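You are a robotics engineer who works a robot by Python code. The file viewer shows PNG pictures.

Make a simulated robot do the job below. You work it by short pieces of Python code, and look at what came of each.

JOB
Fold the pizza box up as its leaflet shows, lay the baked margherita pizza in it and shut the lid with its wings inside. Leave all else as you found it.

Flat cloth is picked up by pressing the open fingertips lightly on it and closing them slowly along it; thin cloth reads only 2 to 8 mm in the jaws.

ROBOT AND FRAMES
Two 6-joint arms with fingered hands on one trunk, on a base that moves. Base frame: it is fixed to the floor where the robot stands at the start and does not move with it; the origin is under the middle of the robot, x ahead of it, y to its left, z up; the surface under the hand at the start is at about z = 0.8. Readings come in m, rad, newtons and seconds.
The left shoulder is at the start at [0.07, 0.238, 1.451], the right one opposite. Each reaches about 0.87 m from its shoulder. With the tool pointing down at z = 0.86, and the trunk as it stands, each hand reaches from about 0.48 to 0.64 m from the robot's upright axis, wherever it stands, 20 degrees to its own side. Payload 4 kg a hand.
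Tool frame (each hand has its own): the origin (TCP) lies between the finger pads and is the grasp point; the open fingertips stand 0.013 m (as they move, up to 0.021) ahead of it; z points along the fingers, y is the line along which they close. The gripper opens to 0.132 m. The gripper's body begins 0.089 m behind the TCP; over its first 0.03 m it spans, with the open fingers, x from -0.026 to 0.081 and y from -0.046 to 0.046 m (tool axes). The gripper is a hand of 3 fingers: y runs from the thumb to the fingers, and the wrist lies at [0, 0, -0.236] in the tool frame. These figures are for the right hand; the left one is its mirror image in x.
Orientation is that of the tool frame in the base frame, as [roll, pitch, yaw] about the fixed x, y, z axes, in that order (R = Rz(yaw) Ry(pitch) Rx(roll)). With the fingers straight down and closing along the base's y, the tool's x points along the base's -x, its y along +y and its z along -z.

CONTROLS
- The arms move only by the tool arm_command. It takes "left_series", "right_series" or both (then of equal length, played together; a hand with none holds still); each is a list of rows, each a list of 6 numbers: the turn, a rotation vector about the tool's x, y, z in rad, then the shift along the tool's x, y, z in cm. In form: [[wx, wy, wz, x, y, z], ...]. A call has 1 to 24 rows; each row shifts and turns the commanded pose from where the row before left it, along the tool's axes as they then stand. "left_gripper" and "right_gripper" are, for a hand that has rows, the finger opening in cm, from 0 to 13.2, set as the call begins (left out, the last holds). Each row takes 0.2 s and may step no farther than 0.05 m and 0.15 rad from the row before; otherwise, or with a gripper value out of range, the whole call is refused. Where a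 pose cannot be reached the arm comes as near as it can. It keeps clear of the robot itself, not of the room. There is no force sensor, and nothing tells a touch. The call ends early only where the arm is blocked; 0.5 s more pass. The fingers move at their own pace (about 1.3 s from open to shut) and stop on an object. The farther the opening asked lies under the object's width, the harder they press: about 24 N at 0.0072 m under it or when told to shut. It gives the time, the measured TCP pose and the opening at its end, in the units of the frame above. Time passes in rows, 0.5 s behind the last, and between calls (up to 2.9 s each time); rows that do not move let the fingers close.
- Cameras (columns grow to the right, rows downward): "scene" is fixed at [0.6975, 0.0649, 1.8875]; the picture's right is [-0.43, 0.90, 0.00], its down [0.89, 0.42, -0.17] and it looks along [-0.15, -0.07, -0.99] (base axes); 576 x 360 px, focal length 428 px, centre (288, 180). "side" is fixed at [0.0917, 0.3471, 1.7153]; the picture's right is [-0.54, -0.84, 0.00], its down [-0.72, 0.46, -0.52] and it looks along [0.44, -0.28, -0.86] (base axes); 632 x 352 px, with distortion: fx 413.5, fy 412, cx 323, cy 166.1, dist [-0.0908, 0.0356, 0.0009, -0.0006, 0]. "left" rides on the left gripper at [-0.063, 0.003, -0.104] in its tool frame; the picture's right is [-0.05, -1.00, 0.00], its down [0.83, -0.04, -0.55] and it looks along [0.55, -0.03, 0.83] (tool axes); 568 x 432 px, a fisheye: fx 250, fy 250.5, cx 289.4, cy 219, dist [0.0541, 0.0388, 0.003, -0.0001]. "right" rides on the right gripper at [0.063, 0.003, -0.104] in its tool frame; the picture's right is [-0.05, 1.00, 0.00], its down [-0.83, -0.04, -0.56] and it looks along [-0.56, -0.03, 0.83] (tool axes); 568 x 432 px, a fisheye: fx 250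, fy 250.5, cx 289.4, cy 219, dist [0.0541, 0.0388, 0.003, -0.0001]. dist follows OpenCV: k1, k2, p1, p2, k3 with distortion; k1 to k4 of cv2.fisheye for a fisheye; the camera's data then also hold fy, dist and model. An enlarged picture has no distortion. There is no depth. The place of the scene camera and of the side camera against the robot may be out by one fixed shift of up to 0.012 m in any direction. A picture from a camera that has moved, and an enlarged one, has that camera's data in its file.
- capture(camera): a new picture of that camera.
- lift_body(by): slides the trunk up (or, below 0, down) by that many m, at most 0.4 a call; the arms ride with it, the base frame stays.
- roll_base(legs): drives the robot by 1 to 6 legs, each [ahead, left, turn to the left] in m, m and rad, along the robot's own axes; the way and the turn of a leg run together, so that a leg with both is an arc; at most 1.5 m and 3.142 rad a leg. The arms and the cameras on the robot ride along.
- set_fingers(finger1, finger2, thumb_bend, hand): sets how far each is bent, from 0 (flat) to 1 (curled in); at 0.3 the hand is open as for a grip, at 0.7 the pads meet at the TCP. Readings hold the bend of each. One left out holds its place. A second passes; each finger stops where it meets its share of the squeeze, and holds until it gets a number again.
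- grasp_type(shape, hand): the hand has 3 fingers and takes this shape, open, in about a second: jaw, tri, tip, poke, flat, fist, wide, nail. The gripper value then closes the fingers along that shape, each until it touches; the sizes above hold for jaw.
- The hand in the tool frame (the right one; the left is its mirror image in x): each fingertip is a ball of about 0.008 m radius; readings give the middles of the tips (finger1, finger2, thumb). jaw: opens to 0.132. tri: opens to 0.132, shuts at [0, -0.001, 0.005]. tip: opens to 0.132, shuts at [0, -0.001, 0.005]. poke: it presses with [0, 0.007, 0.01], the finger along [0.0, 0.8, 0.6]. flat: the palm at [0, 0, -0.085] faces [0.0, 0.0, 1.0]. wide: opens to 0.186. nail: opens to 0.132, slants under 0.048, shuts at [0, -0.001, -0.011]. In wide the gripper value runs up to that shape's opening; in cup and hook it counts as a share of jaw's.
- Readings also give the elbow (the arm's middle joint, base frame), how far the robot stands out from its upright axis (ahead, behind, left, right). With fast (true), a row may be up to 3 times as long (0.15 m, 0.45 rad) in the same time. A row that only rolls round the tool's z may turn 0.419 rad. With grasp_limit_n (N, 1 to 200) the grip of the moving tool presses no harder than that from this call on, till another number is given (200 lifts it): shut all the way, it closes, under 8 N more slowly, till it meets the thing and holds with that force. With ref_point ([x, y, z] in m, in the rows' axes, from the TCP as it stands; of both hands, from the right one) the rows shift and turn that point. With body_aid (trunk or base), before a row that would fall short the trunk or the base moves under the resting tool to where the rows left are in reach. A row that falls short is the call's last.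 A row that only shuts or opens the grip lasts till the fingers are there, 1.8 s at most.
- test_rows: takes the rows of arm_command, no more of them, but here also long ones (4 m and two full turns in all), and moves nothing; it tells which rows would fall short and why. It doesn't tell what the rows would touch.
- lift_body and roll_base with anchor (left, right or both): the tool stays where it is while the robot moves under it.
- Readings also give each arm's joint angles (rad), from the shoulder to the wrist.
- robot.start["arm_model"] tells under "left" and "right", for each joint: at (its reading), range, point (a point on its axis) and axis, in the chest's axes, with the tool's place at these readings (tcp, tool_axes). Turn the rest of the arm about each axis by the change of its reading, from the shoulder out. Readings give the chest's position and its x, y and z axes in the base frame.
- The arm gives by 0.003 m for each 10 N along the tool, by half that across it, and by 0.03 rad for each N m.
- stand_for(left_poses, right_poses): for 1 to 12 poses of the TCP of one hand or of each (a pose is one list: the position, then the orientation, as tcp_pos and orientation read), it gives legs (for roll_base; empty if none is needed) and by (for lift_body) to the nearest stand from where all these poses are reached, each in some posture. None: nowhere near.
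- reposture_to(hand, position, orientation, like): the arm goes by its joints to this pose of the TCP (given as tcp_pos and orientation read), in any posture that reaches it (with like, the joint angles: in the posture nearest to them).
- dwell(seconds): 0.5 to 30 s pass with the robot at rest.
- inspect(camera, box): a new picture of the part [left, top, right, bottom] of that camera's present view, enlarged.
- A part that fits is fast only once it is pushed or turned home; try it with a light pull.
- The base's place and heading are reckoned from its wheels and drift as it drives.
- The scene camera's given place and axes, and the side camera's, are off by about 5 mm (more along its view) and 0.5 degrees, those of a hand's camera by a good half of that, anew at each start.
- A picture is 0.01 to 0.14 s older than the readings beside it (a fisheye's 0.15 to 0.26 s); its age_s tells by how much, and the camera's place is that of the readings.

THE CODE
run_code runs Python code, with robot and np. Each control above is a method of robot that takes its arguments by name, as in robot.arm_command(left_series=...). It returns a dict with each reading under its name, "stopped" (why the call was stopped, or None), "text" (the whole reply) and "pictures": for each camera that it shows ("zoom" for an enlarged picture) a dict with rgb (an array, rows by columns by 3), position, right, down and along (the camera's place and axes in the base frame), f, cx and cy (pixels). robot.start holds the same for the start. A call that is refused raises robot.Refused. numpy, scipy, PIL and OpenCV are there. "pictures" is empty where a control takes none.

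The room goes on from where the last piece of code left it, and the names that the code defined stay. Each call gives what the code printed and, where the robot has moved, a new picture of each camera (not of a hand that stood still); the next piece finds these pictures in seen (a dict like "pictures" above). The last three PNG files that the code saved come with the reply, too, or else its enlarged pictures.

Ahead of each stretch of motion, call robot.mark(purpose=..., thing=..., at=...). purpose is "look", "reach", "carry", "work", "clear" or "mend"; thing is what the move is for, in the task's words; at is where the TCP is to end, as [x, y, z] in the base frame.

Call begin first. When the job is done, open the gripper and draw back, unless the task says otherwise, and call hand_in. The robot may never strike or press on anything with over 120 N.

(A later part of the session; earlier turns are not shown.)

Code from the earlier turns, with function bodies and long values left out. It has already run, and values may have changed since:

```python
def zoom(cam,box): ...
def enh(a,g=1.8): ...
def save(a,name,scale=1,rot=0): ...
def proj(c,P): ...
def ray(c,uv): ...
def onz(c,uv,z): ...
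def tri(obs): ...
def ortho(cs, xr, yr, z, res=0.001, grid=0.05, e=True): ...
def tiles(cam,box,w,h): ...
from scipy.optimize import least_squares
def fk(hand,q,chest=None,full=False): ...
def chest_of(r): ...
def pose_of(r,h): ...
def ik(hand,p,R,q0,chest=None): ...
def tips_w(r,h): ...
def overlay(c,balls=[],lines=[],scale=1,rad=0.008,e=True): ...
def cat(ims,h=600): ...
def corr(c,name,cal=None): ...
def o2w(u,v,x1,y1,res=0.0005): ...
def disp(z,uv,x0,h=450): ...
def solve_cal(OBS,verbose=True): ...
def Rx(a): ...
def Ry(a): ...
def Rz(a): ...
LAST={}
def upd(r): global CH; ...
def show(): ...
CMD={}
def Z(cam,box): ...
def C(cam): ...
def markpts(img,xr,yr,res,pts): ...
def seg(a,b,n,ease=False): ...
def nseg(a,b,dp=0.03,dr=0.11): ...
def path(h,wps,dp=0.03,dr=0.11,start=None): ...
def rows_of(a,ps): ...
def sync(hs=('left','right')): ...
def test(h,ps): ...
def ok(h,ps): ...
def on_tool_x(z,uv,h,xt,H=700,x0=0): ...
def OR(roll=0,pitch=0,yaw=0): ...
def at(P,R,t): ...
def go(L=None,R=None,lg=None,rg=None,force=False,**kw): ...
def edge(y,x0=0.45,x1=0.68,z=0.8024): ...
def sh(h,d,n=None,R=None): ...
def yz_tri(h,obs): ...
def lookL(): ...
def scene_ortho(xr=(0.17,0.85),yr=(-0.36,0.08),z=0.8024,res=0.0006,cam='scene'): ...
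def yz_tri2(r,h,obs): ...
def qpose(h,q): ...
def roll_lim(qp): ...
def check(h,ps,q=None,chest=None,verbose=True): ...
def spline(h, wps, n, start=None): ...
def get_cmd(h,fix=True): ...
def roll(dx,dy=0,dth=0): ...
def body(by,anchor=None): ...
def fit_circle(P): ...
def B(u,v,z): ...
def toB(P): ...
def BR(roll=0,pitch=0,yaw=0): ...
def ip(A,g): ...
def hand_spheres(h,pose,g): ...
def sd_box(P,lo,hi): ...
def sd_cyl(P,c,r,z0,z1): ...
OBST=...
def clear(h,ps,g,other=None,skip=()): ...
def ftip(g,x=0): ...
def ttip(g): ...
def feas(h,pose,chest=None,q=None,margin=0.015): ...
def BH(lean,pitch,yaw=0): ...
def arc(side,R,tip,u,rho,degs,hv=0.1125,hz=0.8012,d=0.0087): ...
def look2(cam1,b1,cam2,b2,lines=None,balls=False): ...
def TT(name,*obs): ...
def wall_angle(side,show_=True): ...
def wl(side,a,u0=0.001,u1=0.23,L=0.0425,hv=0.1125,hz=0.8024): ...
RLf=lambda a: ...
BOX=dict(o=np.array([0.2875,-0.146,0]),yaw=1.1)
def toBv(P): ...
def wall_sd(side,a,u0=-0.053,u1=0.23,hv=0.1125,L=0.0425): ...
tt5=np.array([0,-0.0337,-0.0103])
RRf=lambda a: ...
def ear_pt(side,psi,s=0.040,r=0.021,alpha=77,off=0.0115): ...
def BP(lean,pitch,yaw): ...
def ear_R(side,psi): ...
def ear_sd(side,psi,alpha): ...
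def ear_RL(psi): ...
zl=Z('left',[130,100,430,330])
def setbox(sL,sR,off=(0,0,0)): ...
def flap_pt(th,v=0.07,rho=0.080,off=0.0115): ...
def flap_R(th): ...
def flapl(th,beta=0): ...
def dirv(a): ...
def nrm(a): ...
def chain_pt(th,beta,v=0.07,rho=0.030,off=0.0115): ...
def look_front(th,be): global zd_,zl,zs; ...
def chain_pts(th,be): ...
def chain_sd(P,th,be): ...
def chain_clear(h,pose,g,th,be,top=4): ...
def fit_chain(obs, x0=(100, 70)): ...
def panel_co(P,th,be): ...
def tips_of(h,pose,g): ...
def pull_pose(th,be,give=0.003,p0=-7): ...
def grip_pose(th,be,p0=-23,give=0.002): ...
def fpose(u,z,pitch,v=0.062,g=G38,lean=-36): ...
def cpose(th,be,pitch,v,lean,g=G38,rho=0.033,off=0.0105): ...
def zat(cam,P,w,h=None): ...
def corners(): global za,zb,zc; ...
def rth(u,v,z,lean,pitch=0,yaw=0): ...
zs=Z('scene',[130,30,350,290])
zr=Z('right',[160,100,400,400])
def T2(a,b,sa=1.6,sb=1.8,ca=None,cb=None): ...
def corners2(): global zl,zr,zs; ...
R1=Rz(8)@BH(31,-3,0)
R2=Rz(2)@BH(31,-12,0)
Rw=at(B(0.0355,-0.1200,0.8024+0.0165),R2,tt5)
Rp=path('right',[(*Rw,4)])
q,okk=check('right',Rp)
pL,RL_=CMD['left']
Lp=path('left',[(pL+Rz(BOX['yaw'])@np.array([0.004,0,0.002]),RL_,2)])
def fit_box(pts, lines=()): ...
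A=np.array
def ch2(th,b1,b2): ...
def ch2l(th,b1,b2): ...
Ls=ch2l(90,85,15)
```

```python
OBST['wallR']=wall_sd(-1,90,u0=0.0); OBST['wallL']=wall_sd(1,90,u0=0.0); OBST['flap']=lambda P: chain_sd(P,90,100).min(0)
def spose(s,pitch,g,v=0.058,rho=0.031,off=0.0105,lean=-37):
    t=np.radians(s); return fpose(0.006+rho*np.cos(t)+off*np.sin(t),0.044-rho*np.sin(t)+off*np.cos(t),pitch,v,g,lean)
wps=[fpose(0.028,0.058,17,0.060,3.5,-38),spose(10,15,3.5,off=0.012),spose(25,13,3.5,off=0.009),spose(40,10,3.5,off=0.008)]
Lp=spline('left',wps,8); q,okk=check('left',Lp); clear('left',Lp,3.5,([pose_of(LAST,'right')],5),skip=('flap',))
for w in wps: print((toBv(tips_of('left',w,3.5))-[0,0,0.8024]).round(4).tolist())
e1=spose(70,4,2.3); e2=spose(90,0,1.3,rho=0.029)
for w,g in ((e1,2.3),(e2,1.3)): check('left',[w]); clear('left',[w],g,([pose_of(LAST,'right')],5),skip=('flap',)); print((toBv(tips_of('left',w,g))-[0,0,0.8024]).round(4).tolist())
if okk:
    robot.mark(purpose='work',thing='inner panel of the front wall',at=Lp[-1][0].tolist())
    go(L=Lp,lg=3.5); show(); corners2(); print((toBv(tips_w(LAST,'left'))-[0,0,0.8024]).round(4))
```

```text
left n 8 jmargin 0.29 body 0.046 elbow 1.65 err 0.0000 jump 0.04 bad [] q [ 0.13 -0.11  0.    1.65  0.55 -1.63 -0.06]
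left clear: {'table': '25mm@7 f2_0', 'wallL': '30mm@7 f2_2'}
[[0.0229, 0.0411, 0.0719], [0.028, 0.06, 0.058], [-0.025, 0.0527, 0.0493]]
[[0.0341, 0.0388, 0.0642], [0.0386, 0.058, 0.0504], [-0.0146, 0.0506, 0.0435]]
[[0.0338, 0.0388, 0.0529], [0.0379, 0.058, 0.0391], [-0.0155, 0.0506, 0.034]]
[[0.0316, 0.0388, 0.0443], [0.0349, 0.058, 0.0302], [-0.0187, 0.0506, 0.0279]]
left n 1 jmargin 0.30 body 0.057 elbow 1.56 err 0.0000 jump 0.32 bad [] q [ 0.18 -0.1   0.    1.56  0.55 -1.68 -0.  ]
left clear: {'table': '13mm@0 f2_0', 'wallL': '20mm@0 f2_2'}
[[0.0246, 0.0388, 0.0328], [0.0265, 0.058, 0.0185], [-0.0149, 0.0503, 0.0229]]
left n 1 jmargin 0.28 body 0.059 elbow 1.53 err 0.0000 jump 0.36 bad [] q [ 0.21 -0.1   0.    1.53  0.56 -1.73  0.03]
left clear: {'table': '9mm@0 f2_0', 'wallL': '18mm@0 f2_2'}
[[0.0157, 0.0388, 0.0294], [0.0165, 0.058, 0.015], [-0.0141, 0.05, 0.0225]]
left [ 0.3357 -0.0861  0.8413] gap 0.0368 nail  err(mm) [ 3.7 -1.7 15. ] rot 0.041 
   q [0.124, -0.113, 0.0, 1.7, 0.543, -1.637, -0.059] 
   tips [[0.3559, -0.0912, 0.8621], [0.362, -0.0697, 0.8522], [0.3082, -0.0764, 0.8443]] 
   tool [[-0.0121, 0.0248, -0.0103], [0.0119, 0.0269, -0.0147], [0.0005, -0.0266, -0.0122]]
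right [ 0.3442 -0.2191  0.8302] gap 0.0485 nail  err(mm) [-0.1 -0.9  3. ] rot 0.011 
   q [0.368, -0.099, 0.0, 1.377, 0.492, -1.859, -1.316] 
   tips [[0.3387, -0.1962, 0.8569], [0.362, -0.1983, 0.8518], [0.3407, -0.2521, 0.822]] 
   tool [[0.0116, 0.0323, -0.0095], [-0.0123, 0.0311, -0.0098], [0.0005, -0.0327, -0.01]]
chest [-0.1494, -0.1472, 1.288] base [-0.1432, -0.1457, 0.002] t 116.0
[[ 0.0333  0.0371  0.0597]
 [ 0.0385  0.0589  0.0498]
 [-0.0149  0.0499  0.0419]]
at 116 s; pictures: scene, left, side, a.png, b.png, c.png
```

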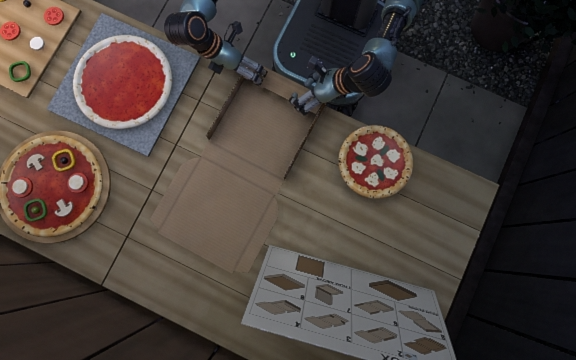

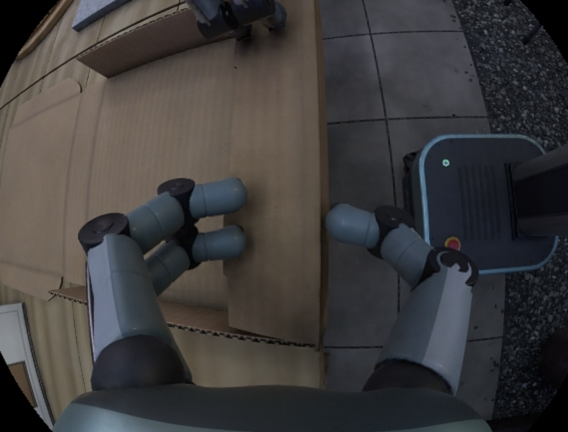

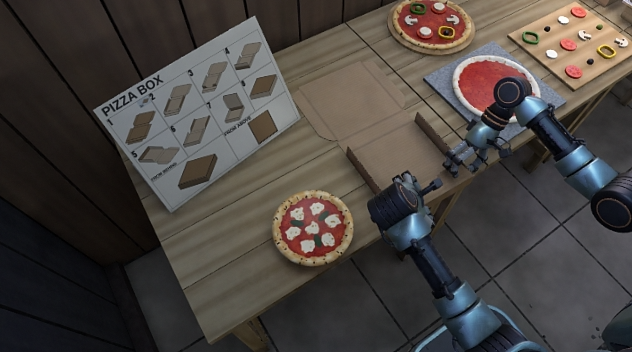

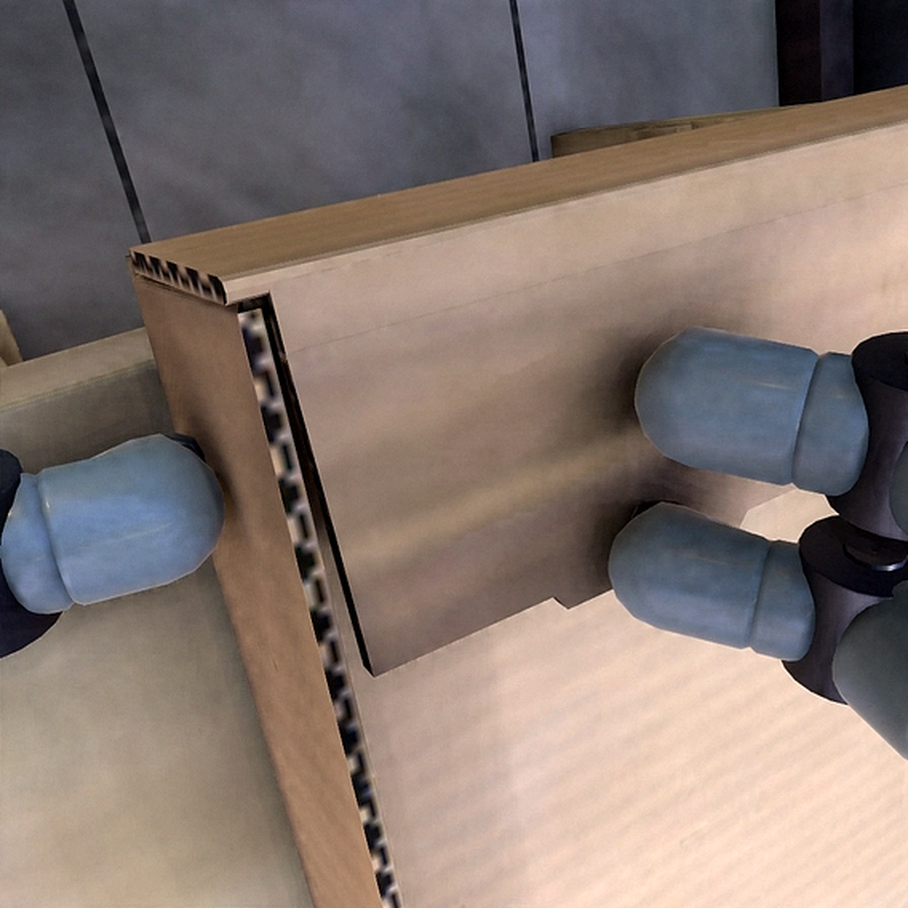

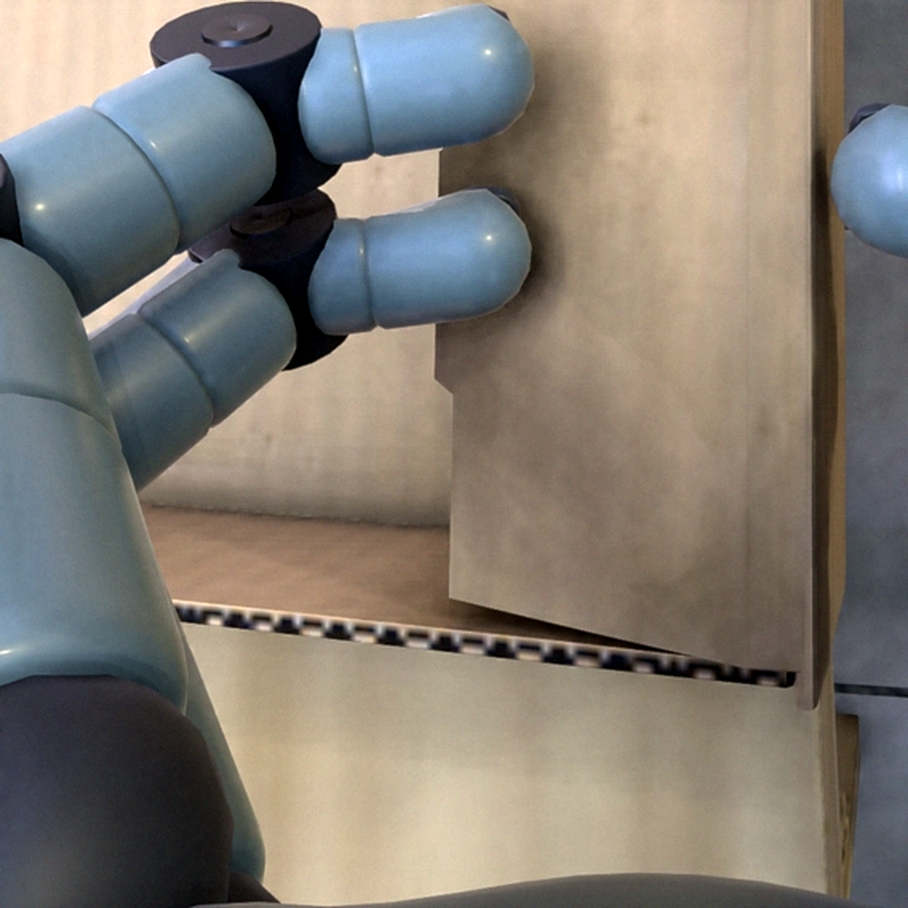

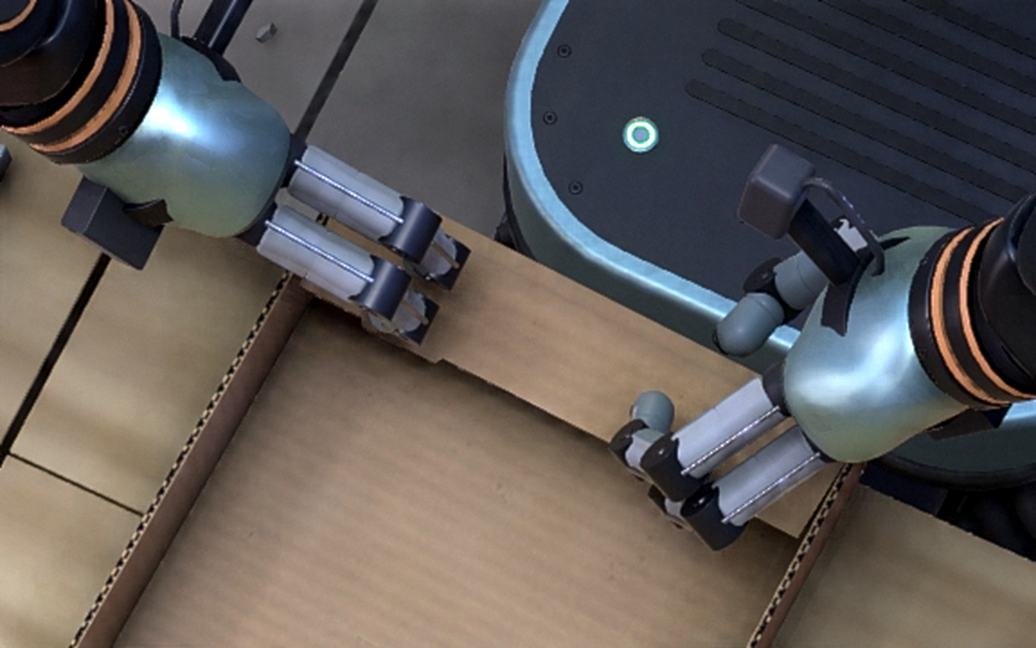

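```python
OBST['flap']=lambda P: chain_sd(P,90,100).min(0)
def f1pose(u,v,z,pitch,lean,g=3.5): return at(B(u,v,0.8024+z),BH(lean,pitch,-91),ftip(g,-0.012))
print((toBv(tips_of('left',CMD['left'],3.5))-[0,0,0.8024]).round(4))
Lw=[f1pose(0.033,0.040,0.070,10,-37),f1pose(0.033,0.065,0.081,9,-34),f1pose(0.036,0.118,0.072,6,-29),f1pose(0.040,0.133,0.050,4,-27),f1pose(0.040,0.131,0.032,3,-27)]
Lp=spline('left',Lw,10); Le=f1pose(0.040,0.1200,0.031,3,-27); Lp2=path('left',[(*Le,2)],start=Lw[-1]); q,okk=check('left',Lp+Lp2)
clear('left',Lp[1:],3.5,([pose_of(LAST,'right')],5)); clear('left',Lp2,3.5); print((toBv(tips_of('left',Le,3.5))-[0,0,0.8024]).round(4))
```

```text
[[ 0.0316  0.0388  0.0443]
 [ 0.0349  0.058   0.0302]
 [-0.0187  0.0506  0.0279]]
left n 12 jmargin 0.21 body 0.054 elbow 1.56 err 0.0000 jump 0.05 bad [] q [ 0.23  0.04  0.    1.56  0.52 -1.75  0.02]
left clear: {'table': '16mm@8 f2_0', 'pizza': '27mm@8 f2_2', 'wallL': '8mm@8 f1_0', 'flap': '6mm@0 f2_0'}
left clear: {'table': '15mm@1 f2_0', 'pizza': '32mm@0 f2_2', 'wallL': '-3mm@1 f1_0', 'flap': '4mm@1 f1_0'}
[[ 0.04    0.12    0.031 ]
 [ 0.041   0.1414  0.0201]
 [-0.0123  0.1321  0.0235]]
at 116 s; pictures: none, as the robot has not moved
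```

```python
robot.mark(purpose='mend',thing='left side wall and its ear',at=Le[0].tolist())
pR,RR_=CMD['right']
Rup=(pR+Rz(BOX['yaw'])@np.array([-0.002,0.0005,0.010]),RR_)
Rp=[CMD['right']]*12+path('right',[(*Rup,3)])
go(L=Lp+Lp2,R=Rp); show(); print((toBv(tips_w(LAST,'left'))-[0,0,0.8024]).round(4),(toBv(tips_w(LAST,'right'))-[0,0,0.8024]).round(4))
zr=Z('right',[180,110,400,300]); zl=Z('left',[170,60,390,280]); zs=Z('scene',[215,35,335,130])
save(enh(zr['rgb']),'a.png',1.6);save(enh(zl['rgb']),'b.png',1.6);save(enh(zs['rgb']),'c.png',1.8)
```

```text
left [ 0.3417 -0.0009  0.8169] gap 0.0348 nail  err(mm) [ 0.3  0.4 -0.2] rot 0.005 
   q [0.218, 0.042, 0.0, 1.593, 0.527, -1.758, 0.033] 
   tips [[0.3652, -0.0083, 0.833], [0.3676, 0.0132, 0.821], [0.3149, 0.0066, 0.826]] 
   tool [[-0.0121, 0.0248, -0.0103], [0.0126, 0.0253, -0.0095], [0.0005, -0.0266, -0.0122]]
right [ 0.3433 -0.2173  0.8385] gap 0.0506 nail  err(mm) [0.9 0.3 1.3] rot 0.005 
   q [0.356, -0.103, 0.0, 1.426, 0.492, -1.892, -1.297] 
   tips [[0.3379, -0.1944, 0.8652], [0.3611, -0.1941, 0.8605], [0.3401, -0.2509, 0.8296]] 
   tool [[0.0116, 0.0323, -0.0095], [-0.012, 0.0333, -0.009], [0.0, -0.0335, -0.0097]]
chest [-0.1444, -0.1454, 1.2881] base [-0.1433, -0.1456, 0.004] t 119.5
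[[ 0.0392  0.1203  0.0306]
 [ 0.0407  0.1419  0.0186]
 [-0.0117  0.1331  0.0236]] [[ 0.0197 -0.0667  0.0628]
 [ 0.0428 -0.0655  0.0581]
 [ 0.0243 -0.1231  0.0272]]
at 119 s; pictures: scene, right, left, side, a.png, b.png, c.png
```

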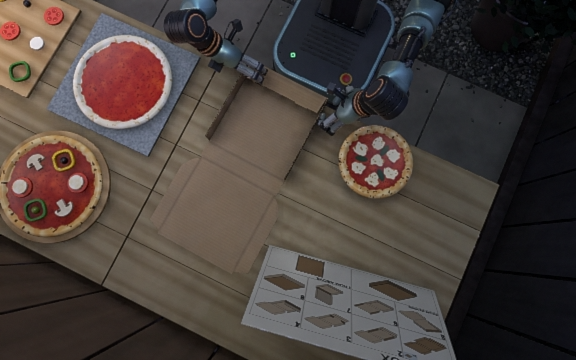

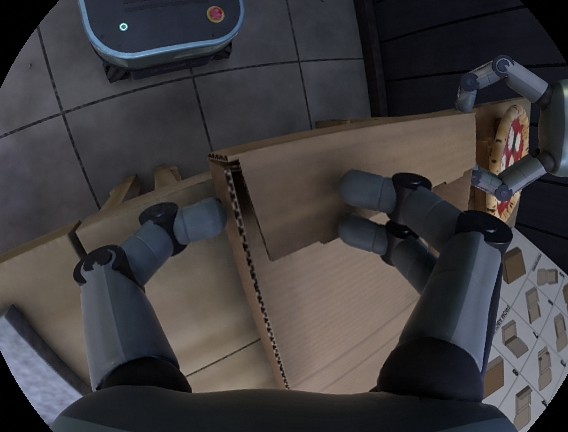

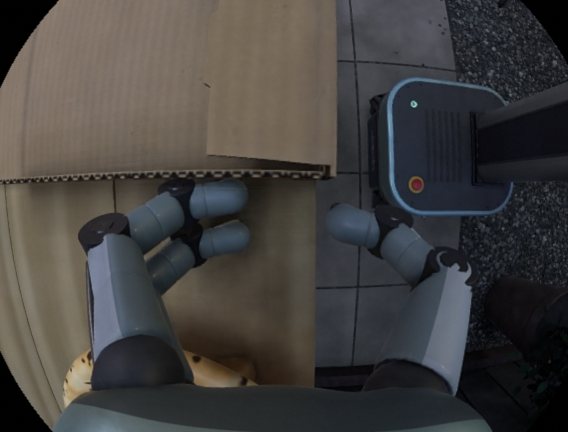

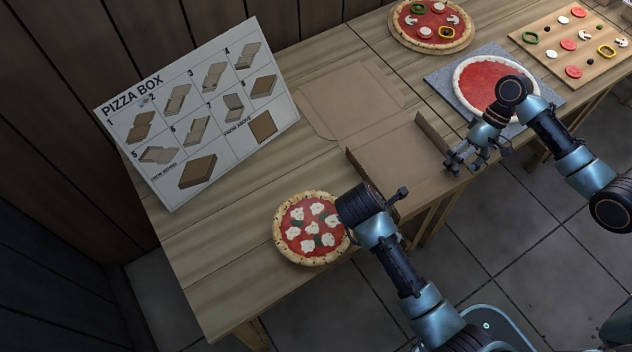

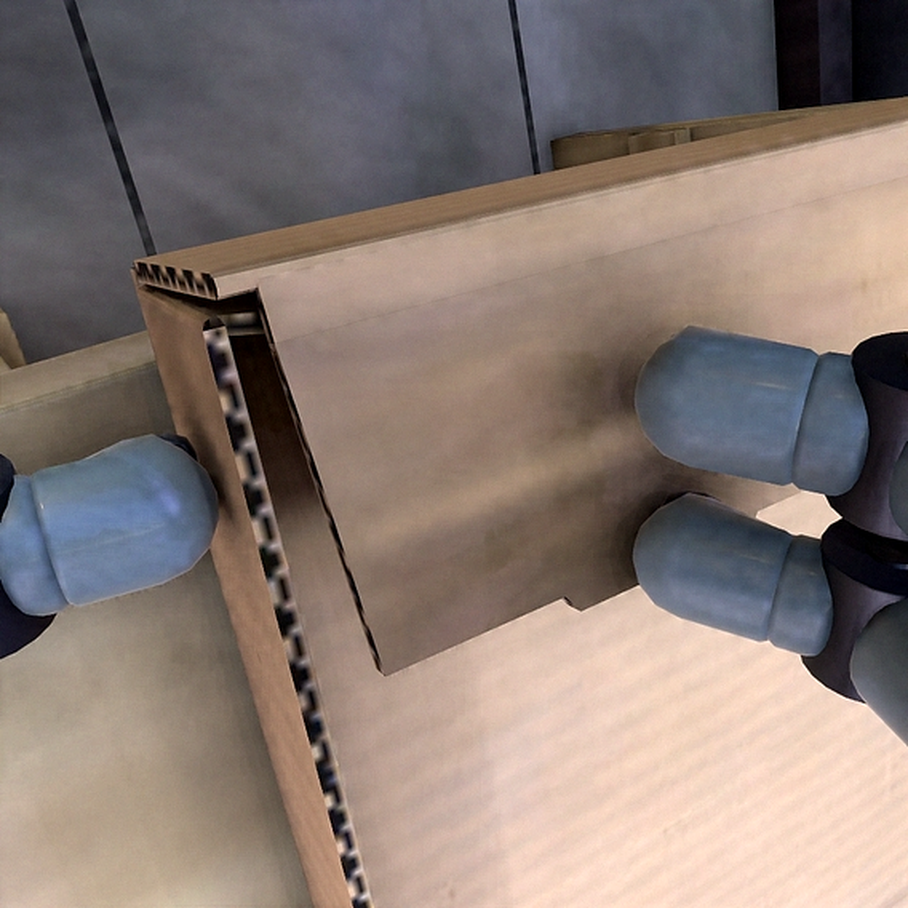

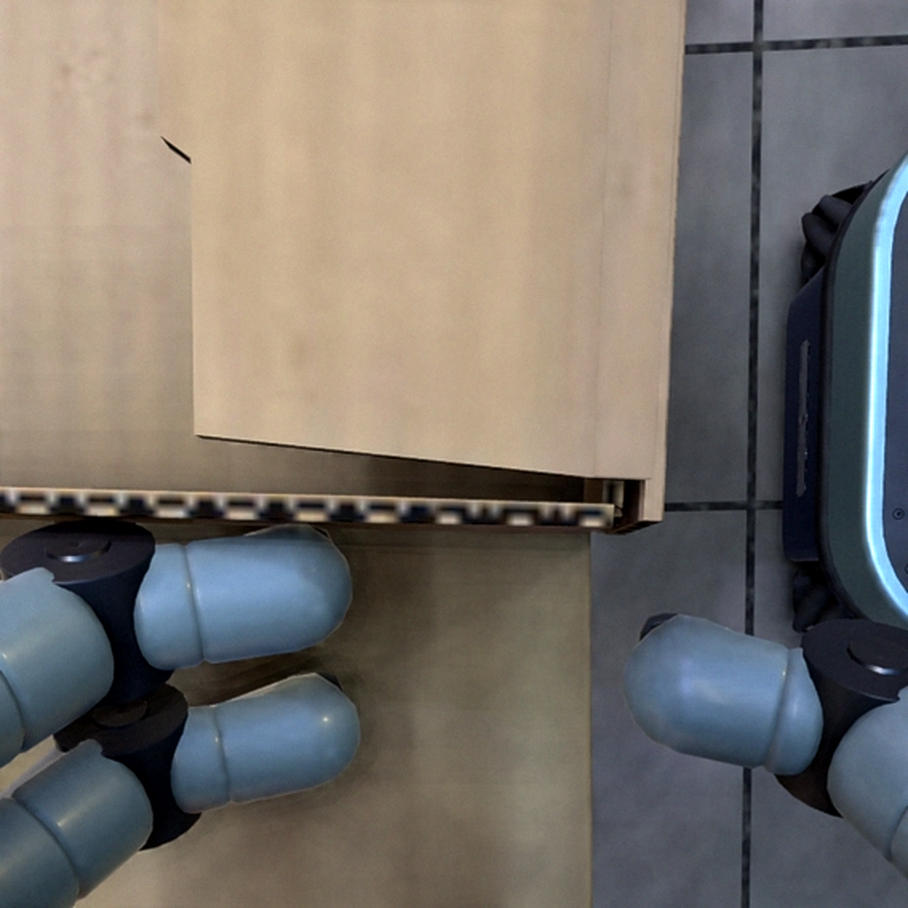

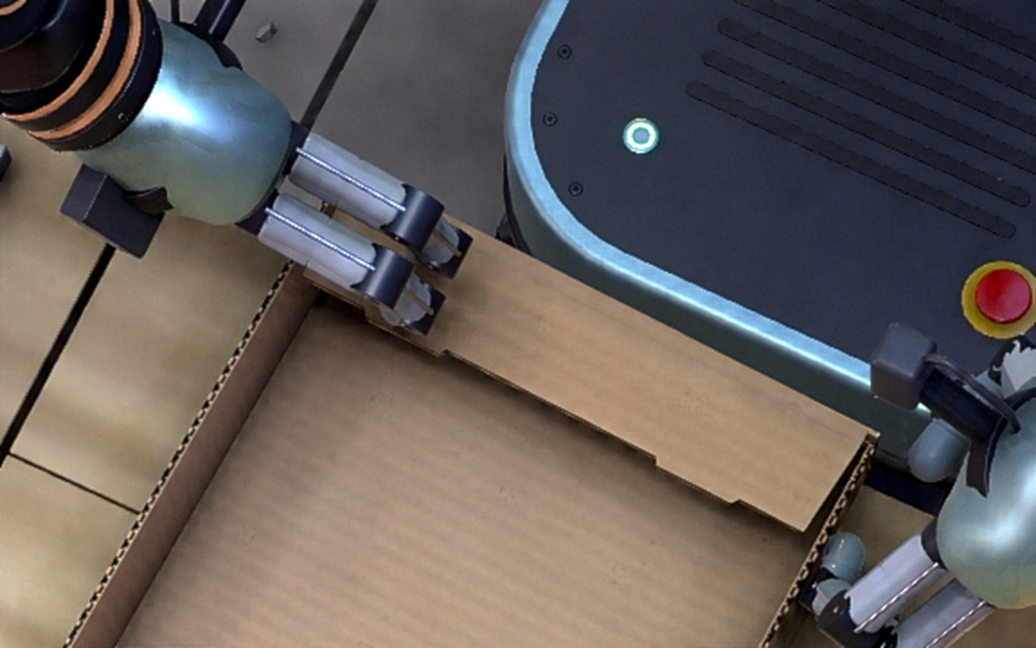

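```python
ev=Rz(BOX['yaw'])@np.array([0,1.,0]); eu=Rz(BOX['yaw'])@np.array([1.,0,0]); ez=np.array([0,0,1.])
Lp=path('left',[(CMD['left'][0]-0.0035*ev,CMD['left'][1],2)]); Rp=path('right',[(CMD['right'][0]+0.003*ev+0.001*ez,CMD['right'][1],2)])
zr0=Z('right',[205,135,285,215]); zl0=Z('left',[285,130,365,210])
robot.mark(purpose='mend',thing='side walls and ears',at=Lp[-1][0].tolist())
go(L=Lp,R=Rp); show()
zr=Z('right',[205,135,285,215]); zl=Z('left',[285,130,365,210])
save(np.concatenate([enh(zr0['rgb']),enh(zr['rgb'])],1),'a.png',1.2);save(np.concatenate([enh(zl0['rgb']),enh(zl['rgb'])],1),'b.png',1.2)
```

```text
left [ 0.3413 -0.003   0.8174] gap 0.0345 nail  err(mm) [0.1 1.8 0.3] rot 0.004 
   q [0.218, 0.035, 0.0, 1.593, 0.52, -1.756, 0.033] 
   tips [[0.3648, -0.0104, 0.8336], [0.3672, 0.0112, 0.8217], [0.3145, 0.0045, 0.8264]] 
   tool [[-0.0121, 0.0248, -0.0103], [0.0126, 0.0253, -0.0095], [0.0005, -0.0266, -0.0122]]
right [ 0.3429 -0.216   0.838 ] gap 0.05 nail  err(mm) [ 0.4 -1.3 -0.2] rot 0.004 
   q [0.36, -0.108, 0.0, 1.424, 0.483, -1.894, -1.295] 
   tips [[0.3375, -0.193, 0.8646], [0.3609, -0.194, 0.8609], [0.3395, -0.2518, 0.8283]] 
   tool [[0.0116, 0.0323, -0.0095], [-0.0121, 0.0328, -0.0105], [0.0, -0.0359, -0.01]]
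chest [-0.1447, -0.1458, 1.2882] base [-0.1433, -0.1456, 0.002] t 120.4
at 121 s; pictures: scene, side, a.png, b.png
```

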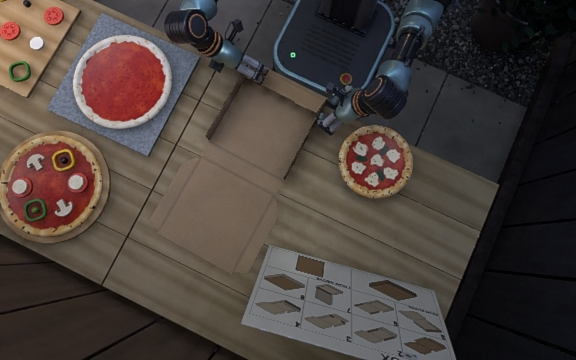

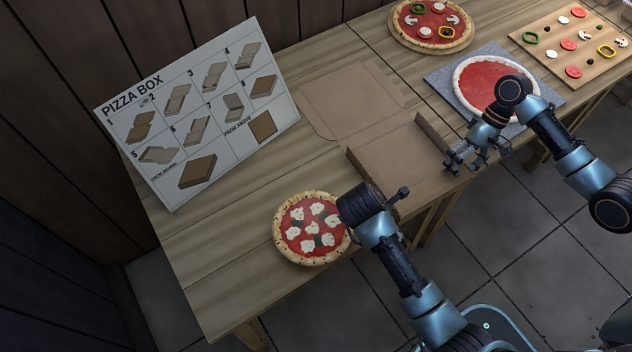

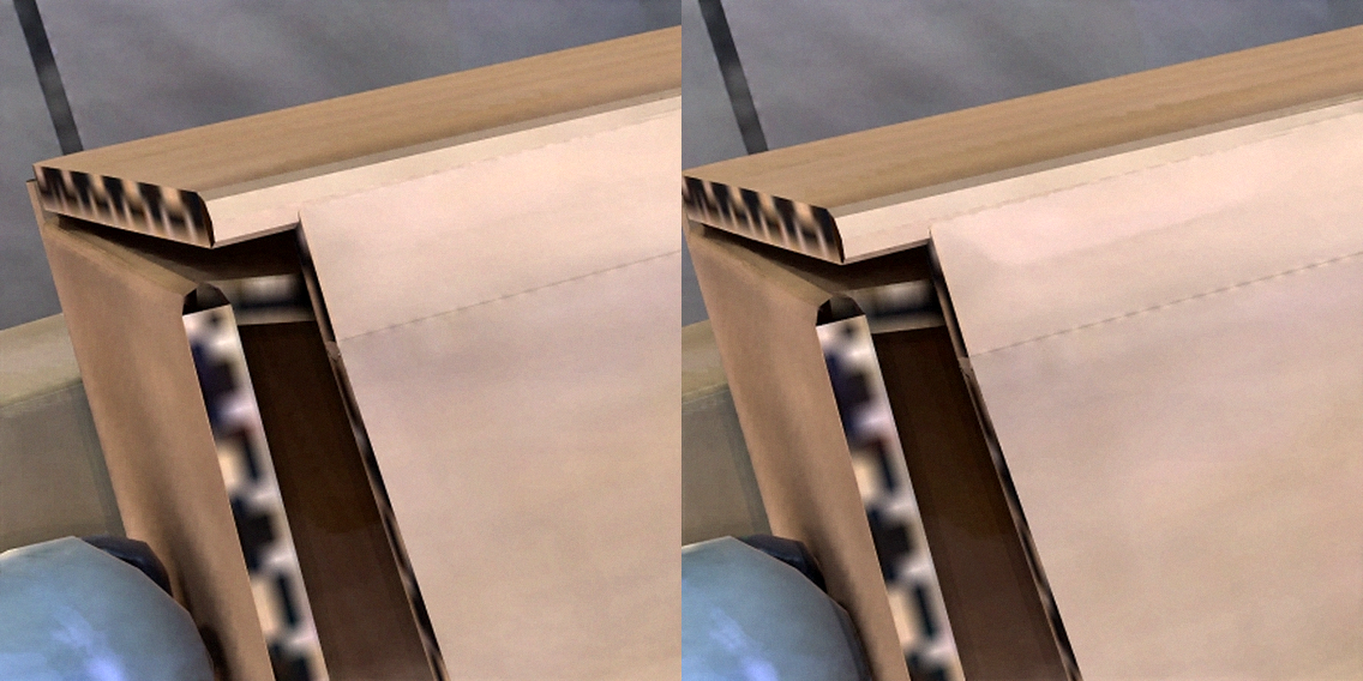

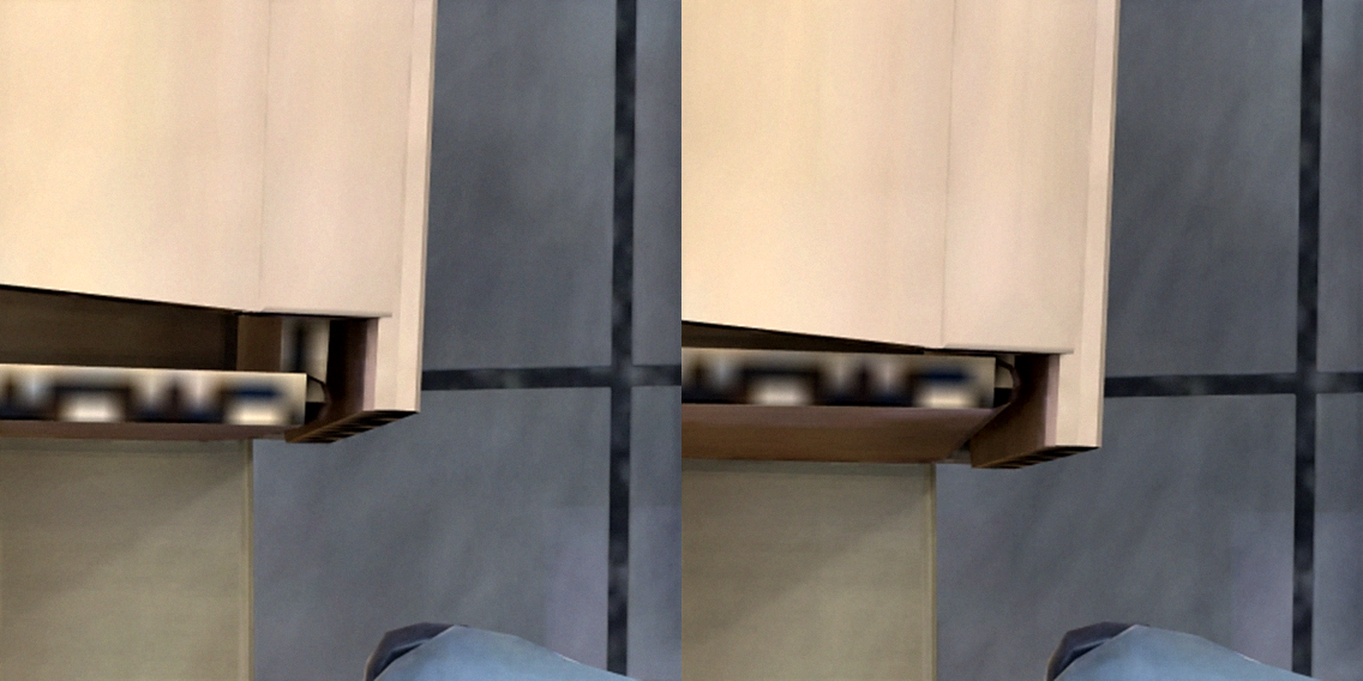

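```python
print((toBv(tips_of('right',CMD['right'],5))-[0,0,0.8024]).round(4))
w1=(CMD['right'][0]+0.003*ev,CMD['right'][1])
w2=at(B(0.0195,-0.1185,0.8024+0.0145),BH(29,-17,0),tt5); print((toBv(tips_of('right',w2,5))-[0,0,0.8024]).round(4))
Rp=path('right',[(*w1,2),(*w2,4)]); q,okk=check('right',Rp); clear('right',Rp,5,skip=('flap','wallR'))
if okk:
    robot.mark(purpose='work',thing='inner panel of the front wall',at=Rp[-1][0].tolist())
    go(R=Rp); show(); print((toBv(tips_w(LAST,'right'))-[0,0,0.8024]).round(4))
    zr=Z('right',[180,110,400,300]); zl=Z('left',[170,30,390,250])
    save(enh(zr['rgb']),'a.png',1.6);save(enh(zl['rgb']),'b.png',1.6)
```

```text
[[ 0.0186 -0.0632  0.0634]
 [ 0.0421 -0.0631  0.0584]
 [ 0.0234 -0.1219  0.0278]]
[[ 0.0174 -0.0595  0.0487]
 [ 0.0404 -0.0595  0.0417]
 [ 0.0196 -0.1194  0.0148]]
right n 6 jmargin 0.11 body 0.049 elbow 1.28 err 0.0000 jump 0.03 bad [] q [ 0.42 -0.12  0.    1.28  0.45 -1.9  -1.28]
right clear: {'table': '8mm@5 th_0'}
left [ 0.342  -0.0024  0.8182] gap 0.0346 nail  err(mm) [0.8 2.4 1.1] rot 0.007 
   q [0.216, 0.038, 0.0, 1.599, 0.522, -1.756, 0.038] 
   tips [[0.3667, -0.01, 0.8351], [0.3679, 0.0118, 0.8224], [0.3152, 0.005, 0.8272]] 
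   tool [[-0.0127, 0.026, -0.0108], [0.0126, 0.0253, -0.0095], [0.0005, -0.0266, -0.0122]]
right [ 0.3416 -0.2141  0.8267] gap 0.0502 nail  err(mm) [ 2.4 -2.4  2.8] rot 0.005 
   q [0.415, -0.119, 0.0, 1.3, 0.45, -1.911, -1.279] 
   tips [[0.3385, -0.1902, 0.8529], [0.3615, -0.1902, 0.846], [0.3381, -0.2486, 0.8203]] 
   tool [[0.0116, 0.0323, -0.0095], [-0.0124, 0.0332, -0.0091], [0.0001, -0.0336, -0.0108]]
chest [-0.1446, -0.1458, 1.2881] base [-0.1432, -0.1456, 0.002] t 122.5
[[ 0.02   -0.0625  0.0505]
 [ 0.043  -0.0616  0.0436]
 [ 0.0221 -0.1209  0.0179]]
at 122 s; pictures: scene, right, side, a.png, b.png
```

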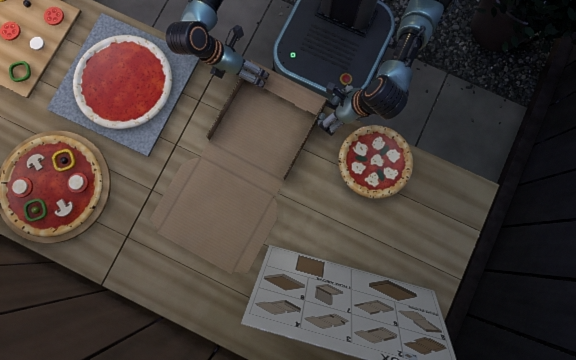

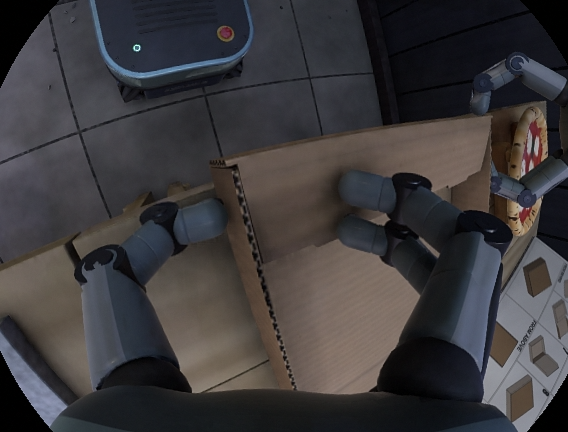

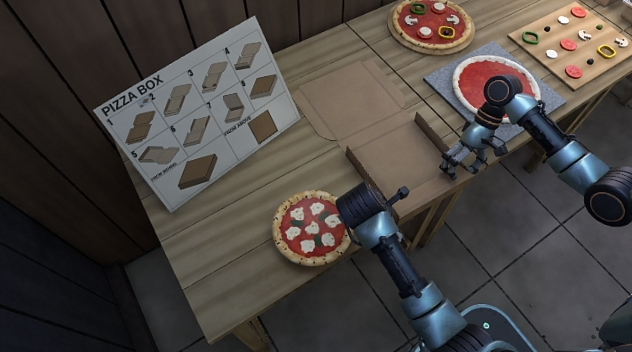

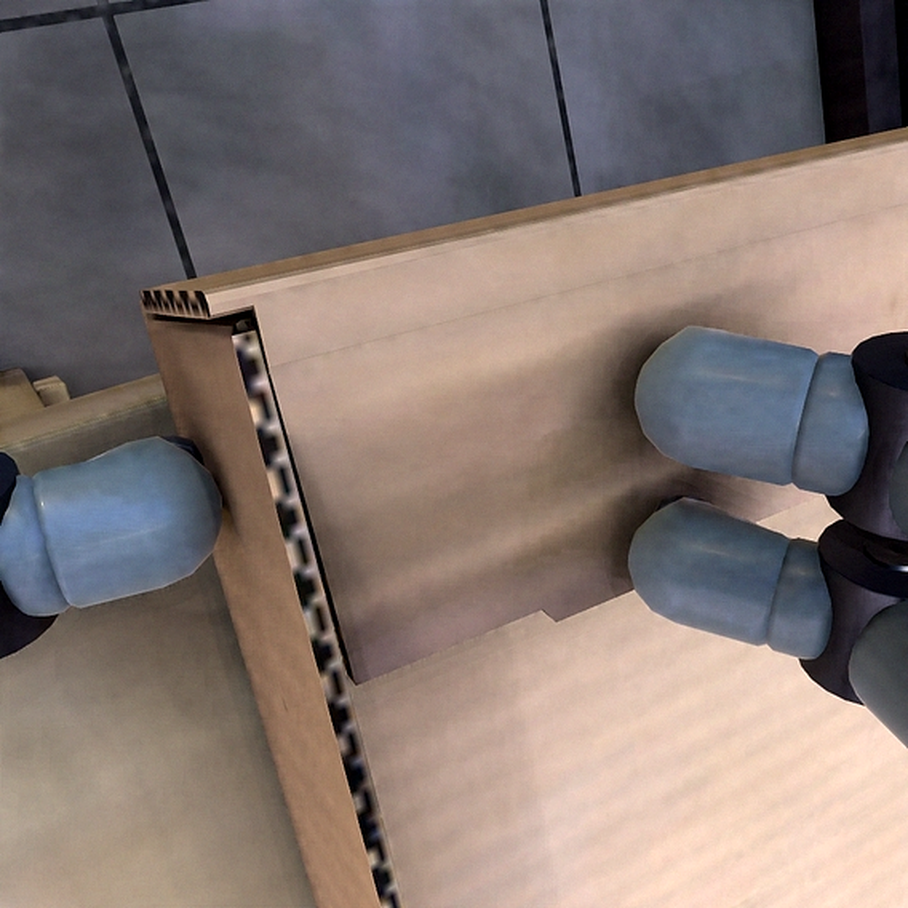

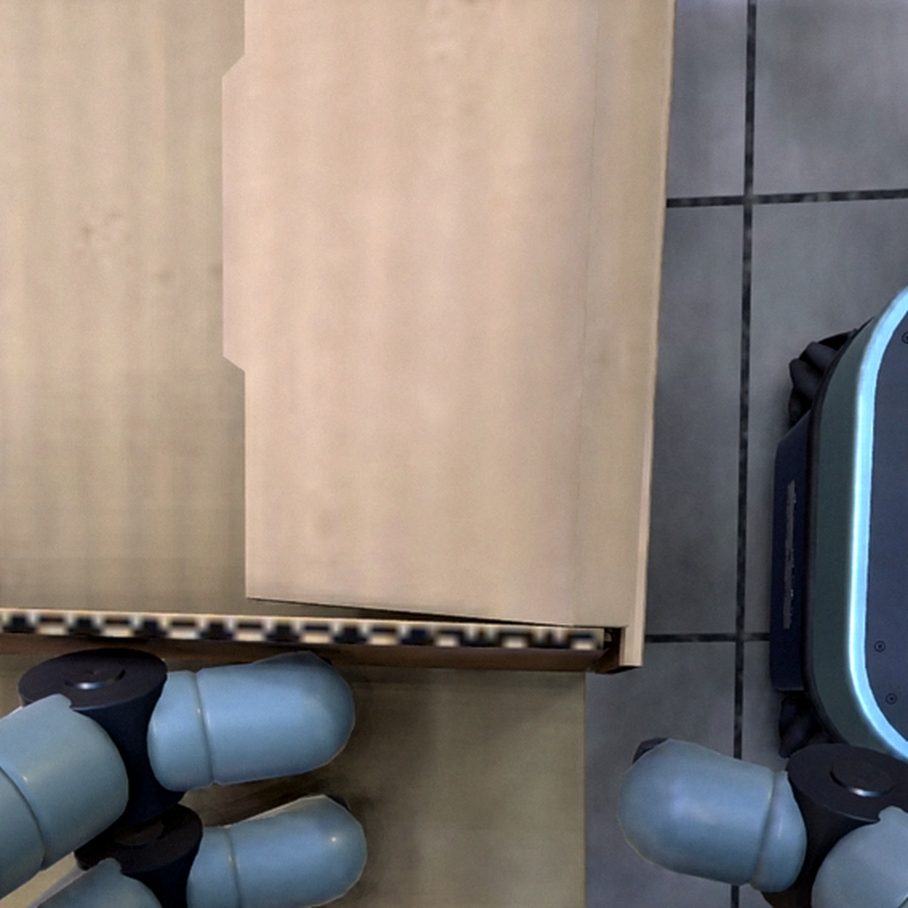

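```python
BOX['o']=BOX['o']+0.001*eu+0.0005*ev
Lw=[f1pose(0.039,0.130,0.040,4,-27),f1pose(0.036,0.120,0.070,7,-29),f1pose(0.033,0.070,0.076,11,-34),spose(12,14,3.5,off=0.016),spose(25,13,3.5,off=0.0095),spose(42,10,3.5,off=0.008)]
Lp=spline('left',Lw[:4],9)+spline('left',Lw[4:],5,start=Lw[3]); q,okk=check('left',Lp)
OBST['flap']=lambda P: chain_sd(P,88,112).min(0)
clear('left',Lp[1:9],3.5,([pose_of(LAST,'right')],5))
Rp=[CMD['right']]*10+path('right',[(CMD['right'][0]-0.003*ev+0.002*ez,CMD['right'][1],2)])
if okk:
    robot.mark(purpose='work',thing='inner panel of the front wall',at=Lp[-1][0].tolist())
    go(L=Lp,R=Rp); show(); corners2(); print((toBv(tips_w(LAST,'left'))-[0,0,0.8024]).round(4))
```

```text
left n 14 jmargin 0.22 body 0.049 elbow 1.61 err 0.0000 jump 0.05 bad [] q [ 0.13 -0.1   0.    1.65  0.55 -1.63 -0.06]
left clear: {'table': '37mm@0 f2_0', 'pizza': '41mm@0 f2_1', 'wallL': '9mm@0 f1_0', 'flap': '1mm@7 th_0'}
left [ 0.3348 -0.085   0.8279] gap 0.036 nail  err(mm) [ 2.3 -1.   2.6] rot 0.012 
   q [0.124, -0.103, 0.0, 1.663, 0.555, -1.628, -0.063] 
   tips [[0.3569, -0.0899, 0.8485], [0.3622, -0.0709, 0.8347], [0.3075, -0.0752, 0.8317]] 
   tool [[-0.0119, 0.0261, -0.0105], [0.0122, 0.0271, -0.0107], [0.0005, -0.0266, -0.0122]]
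right [ 0.3394 -0.2146  0.8257] gap 0.0502 nail  err(mm) [ 0.4  0.1 -0.2] rot 0.003 
   q [0.412, -0.117, 0.0, 1.302, 0.457, -1.915, -1.279] 
   tips [[0.3363, -0.1908, 0.8521], [0.3593, -0.1908, 0.8451], [0.3359, -0.2491, 0.8191]] 
   tool [[0.0116, 0.0323, -0.0095], [-0.0124, 0.0332, -0.0091], [0.0001, -0.0336, -0.0108]]
chest [-0.1443, -0.1468, 1.287] base [-0.1433, -0.1456, 0.002] t 125.7
[[ 0.0332  0.0379  0.0461]
 [ 0.0378  0.0572  0.0323]
 [-0.0167  0.0506  0.0293]]
at 126 s; pictures: scene, left, side, a.png, b.png, c.png
```

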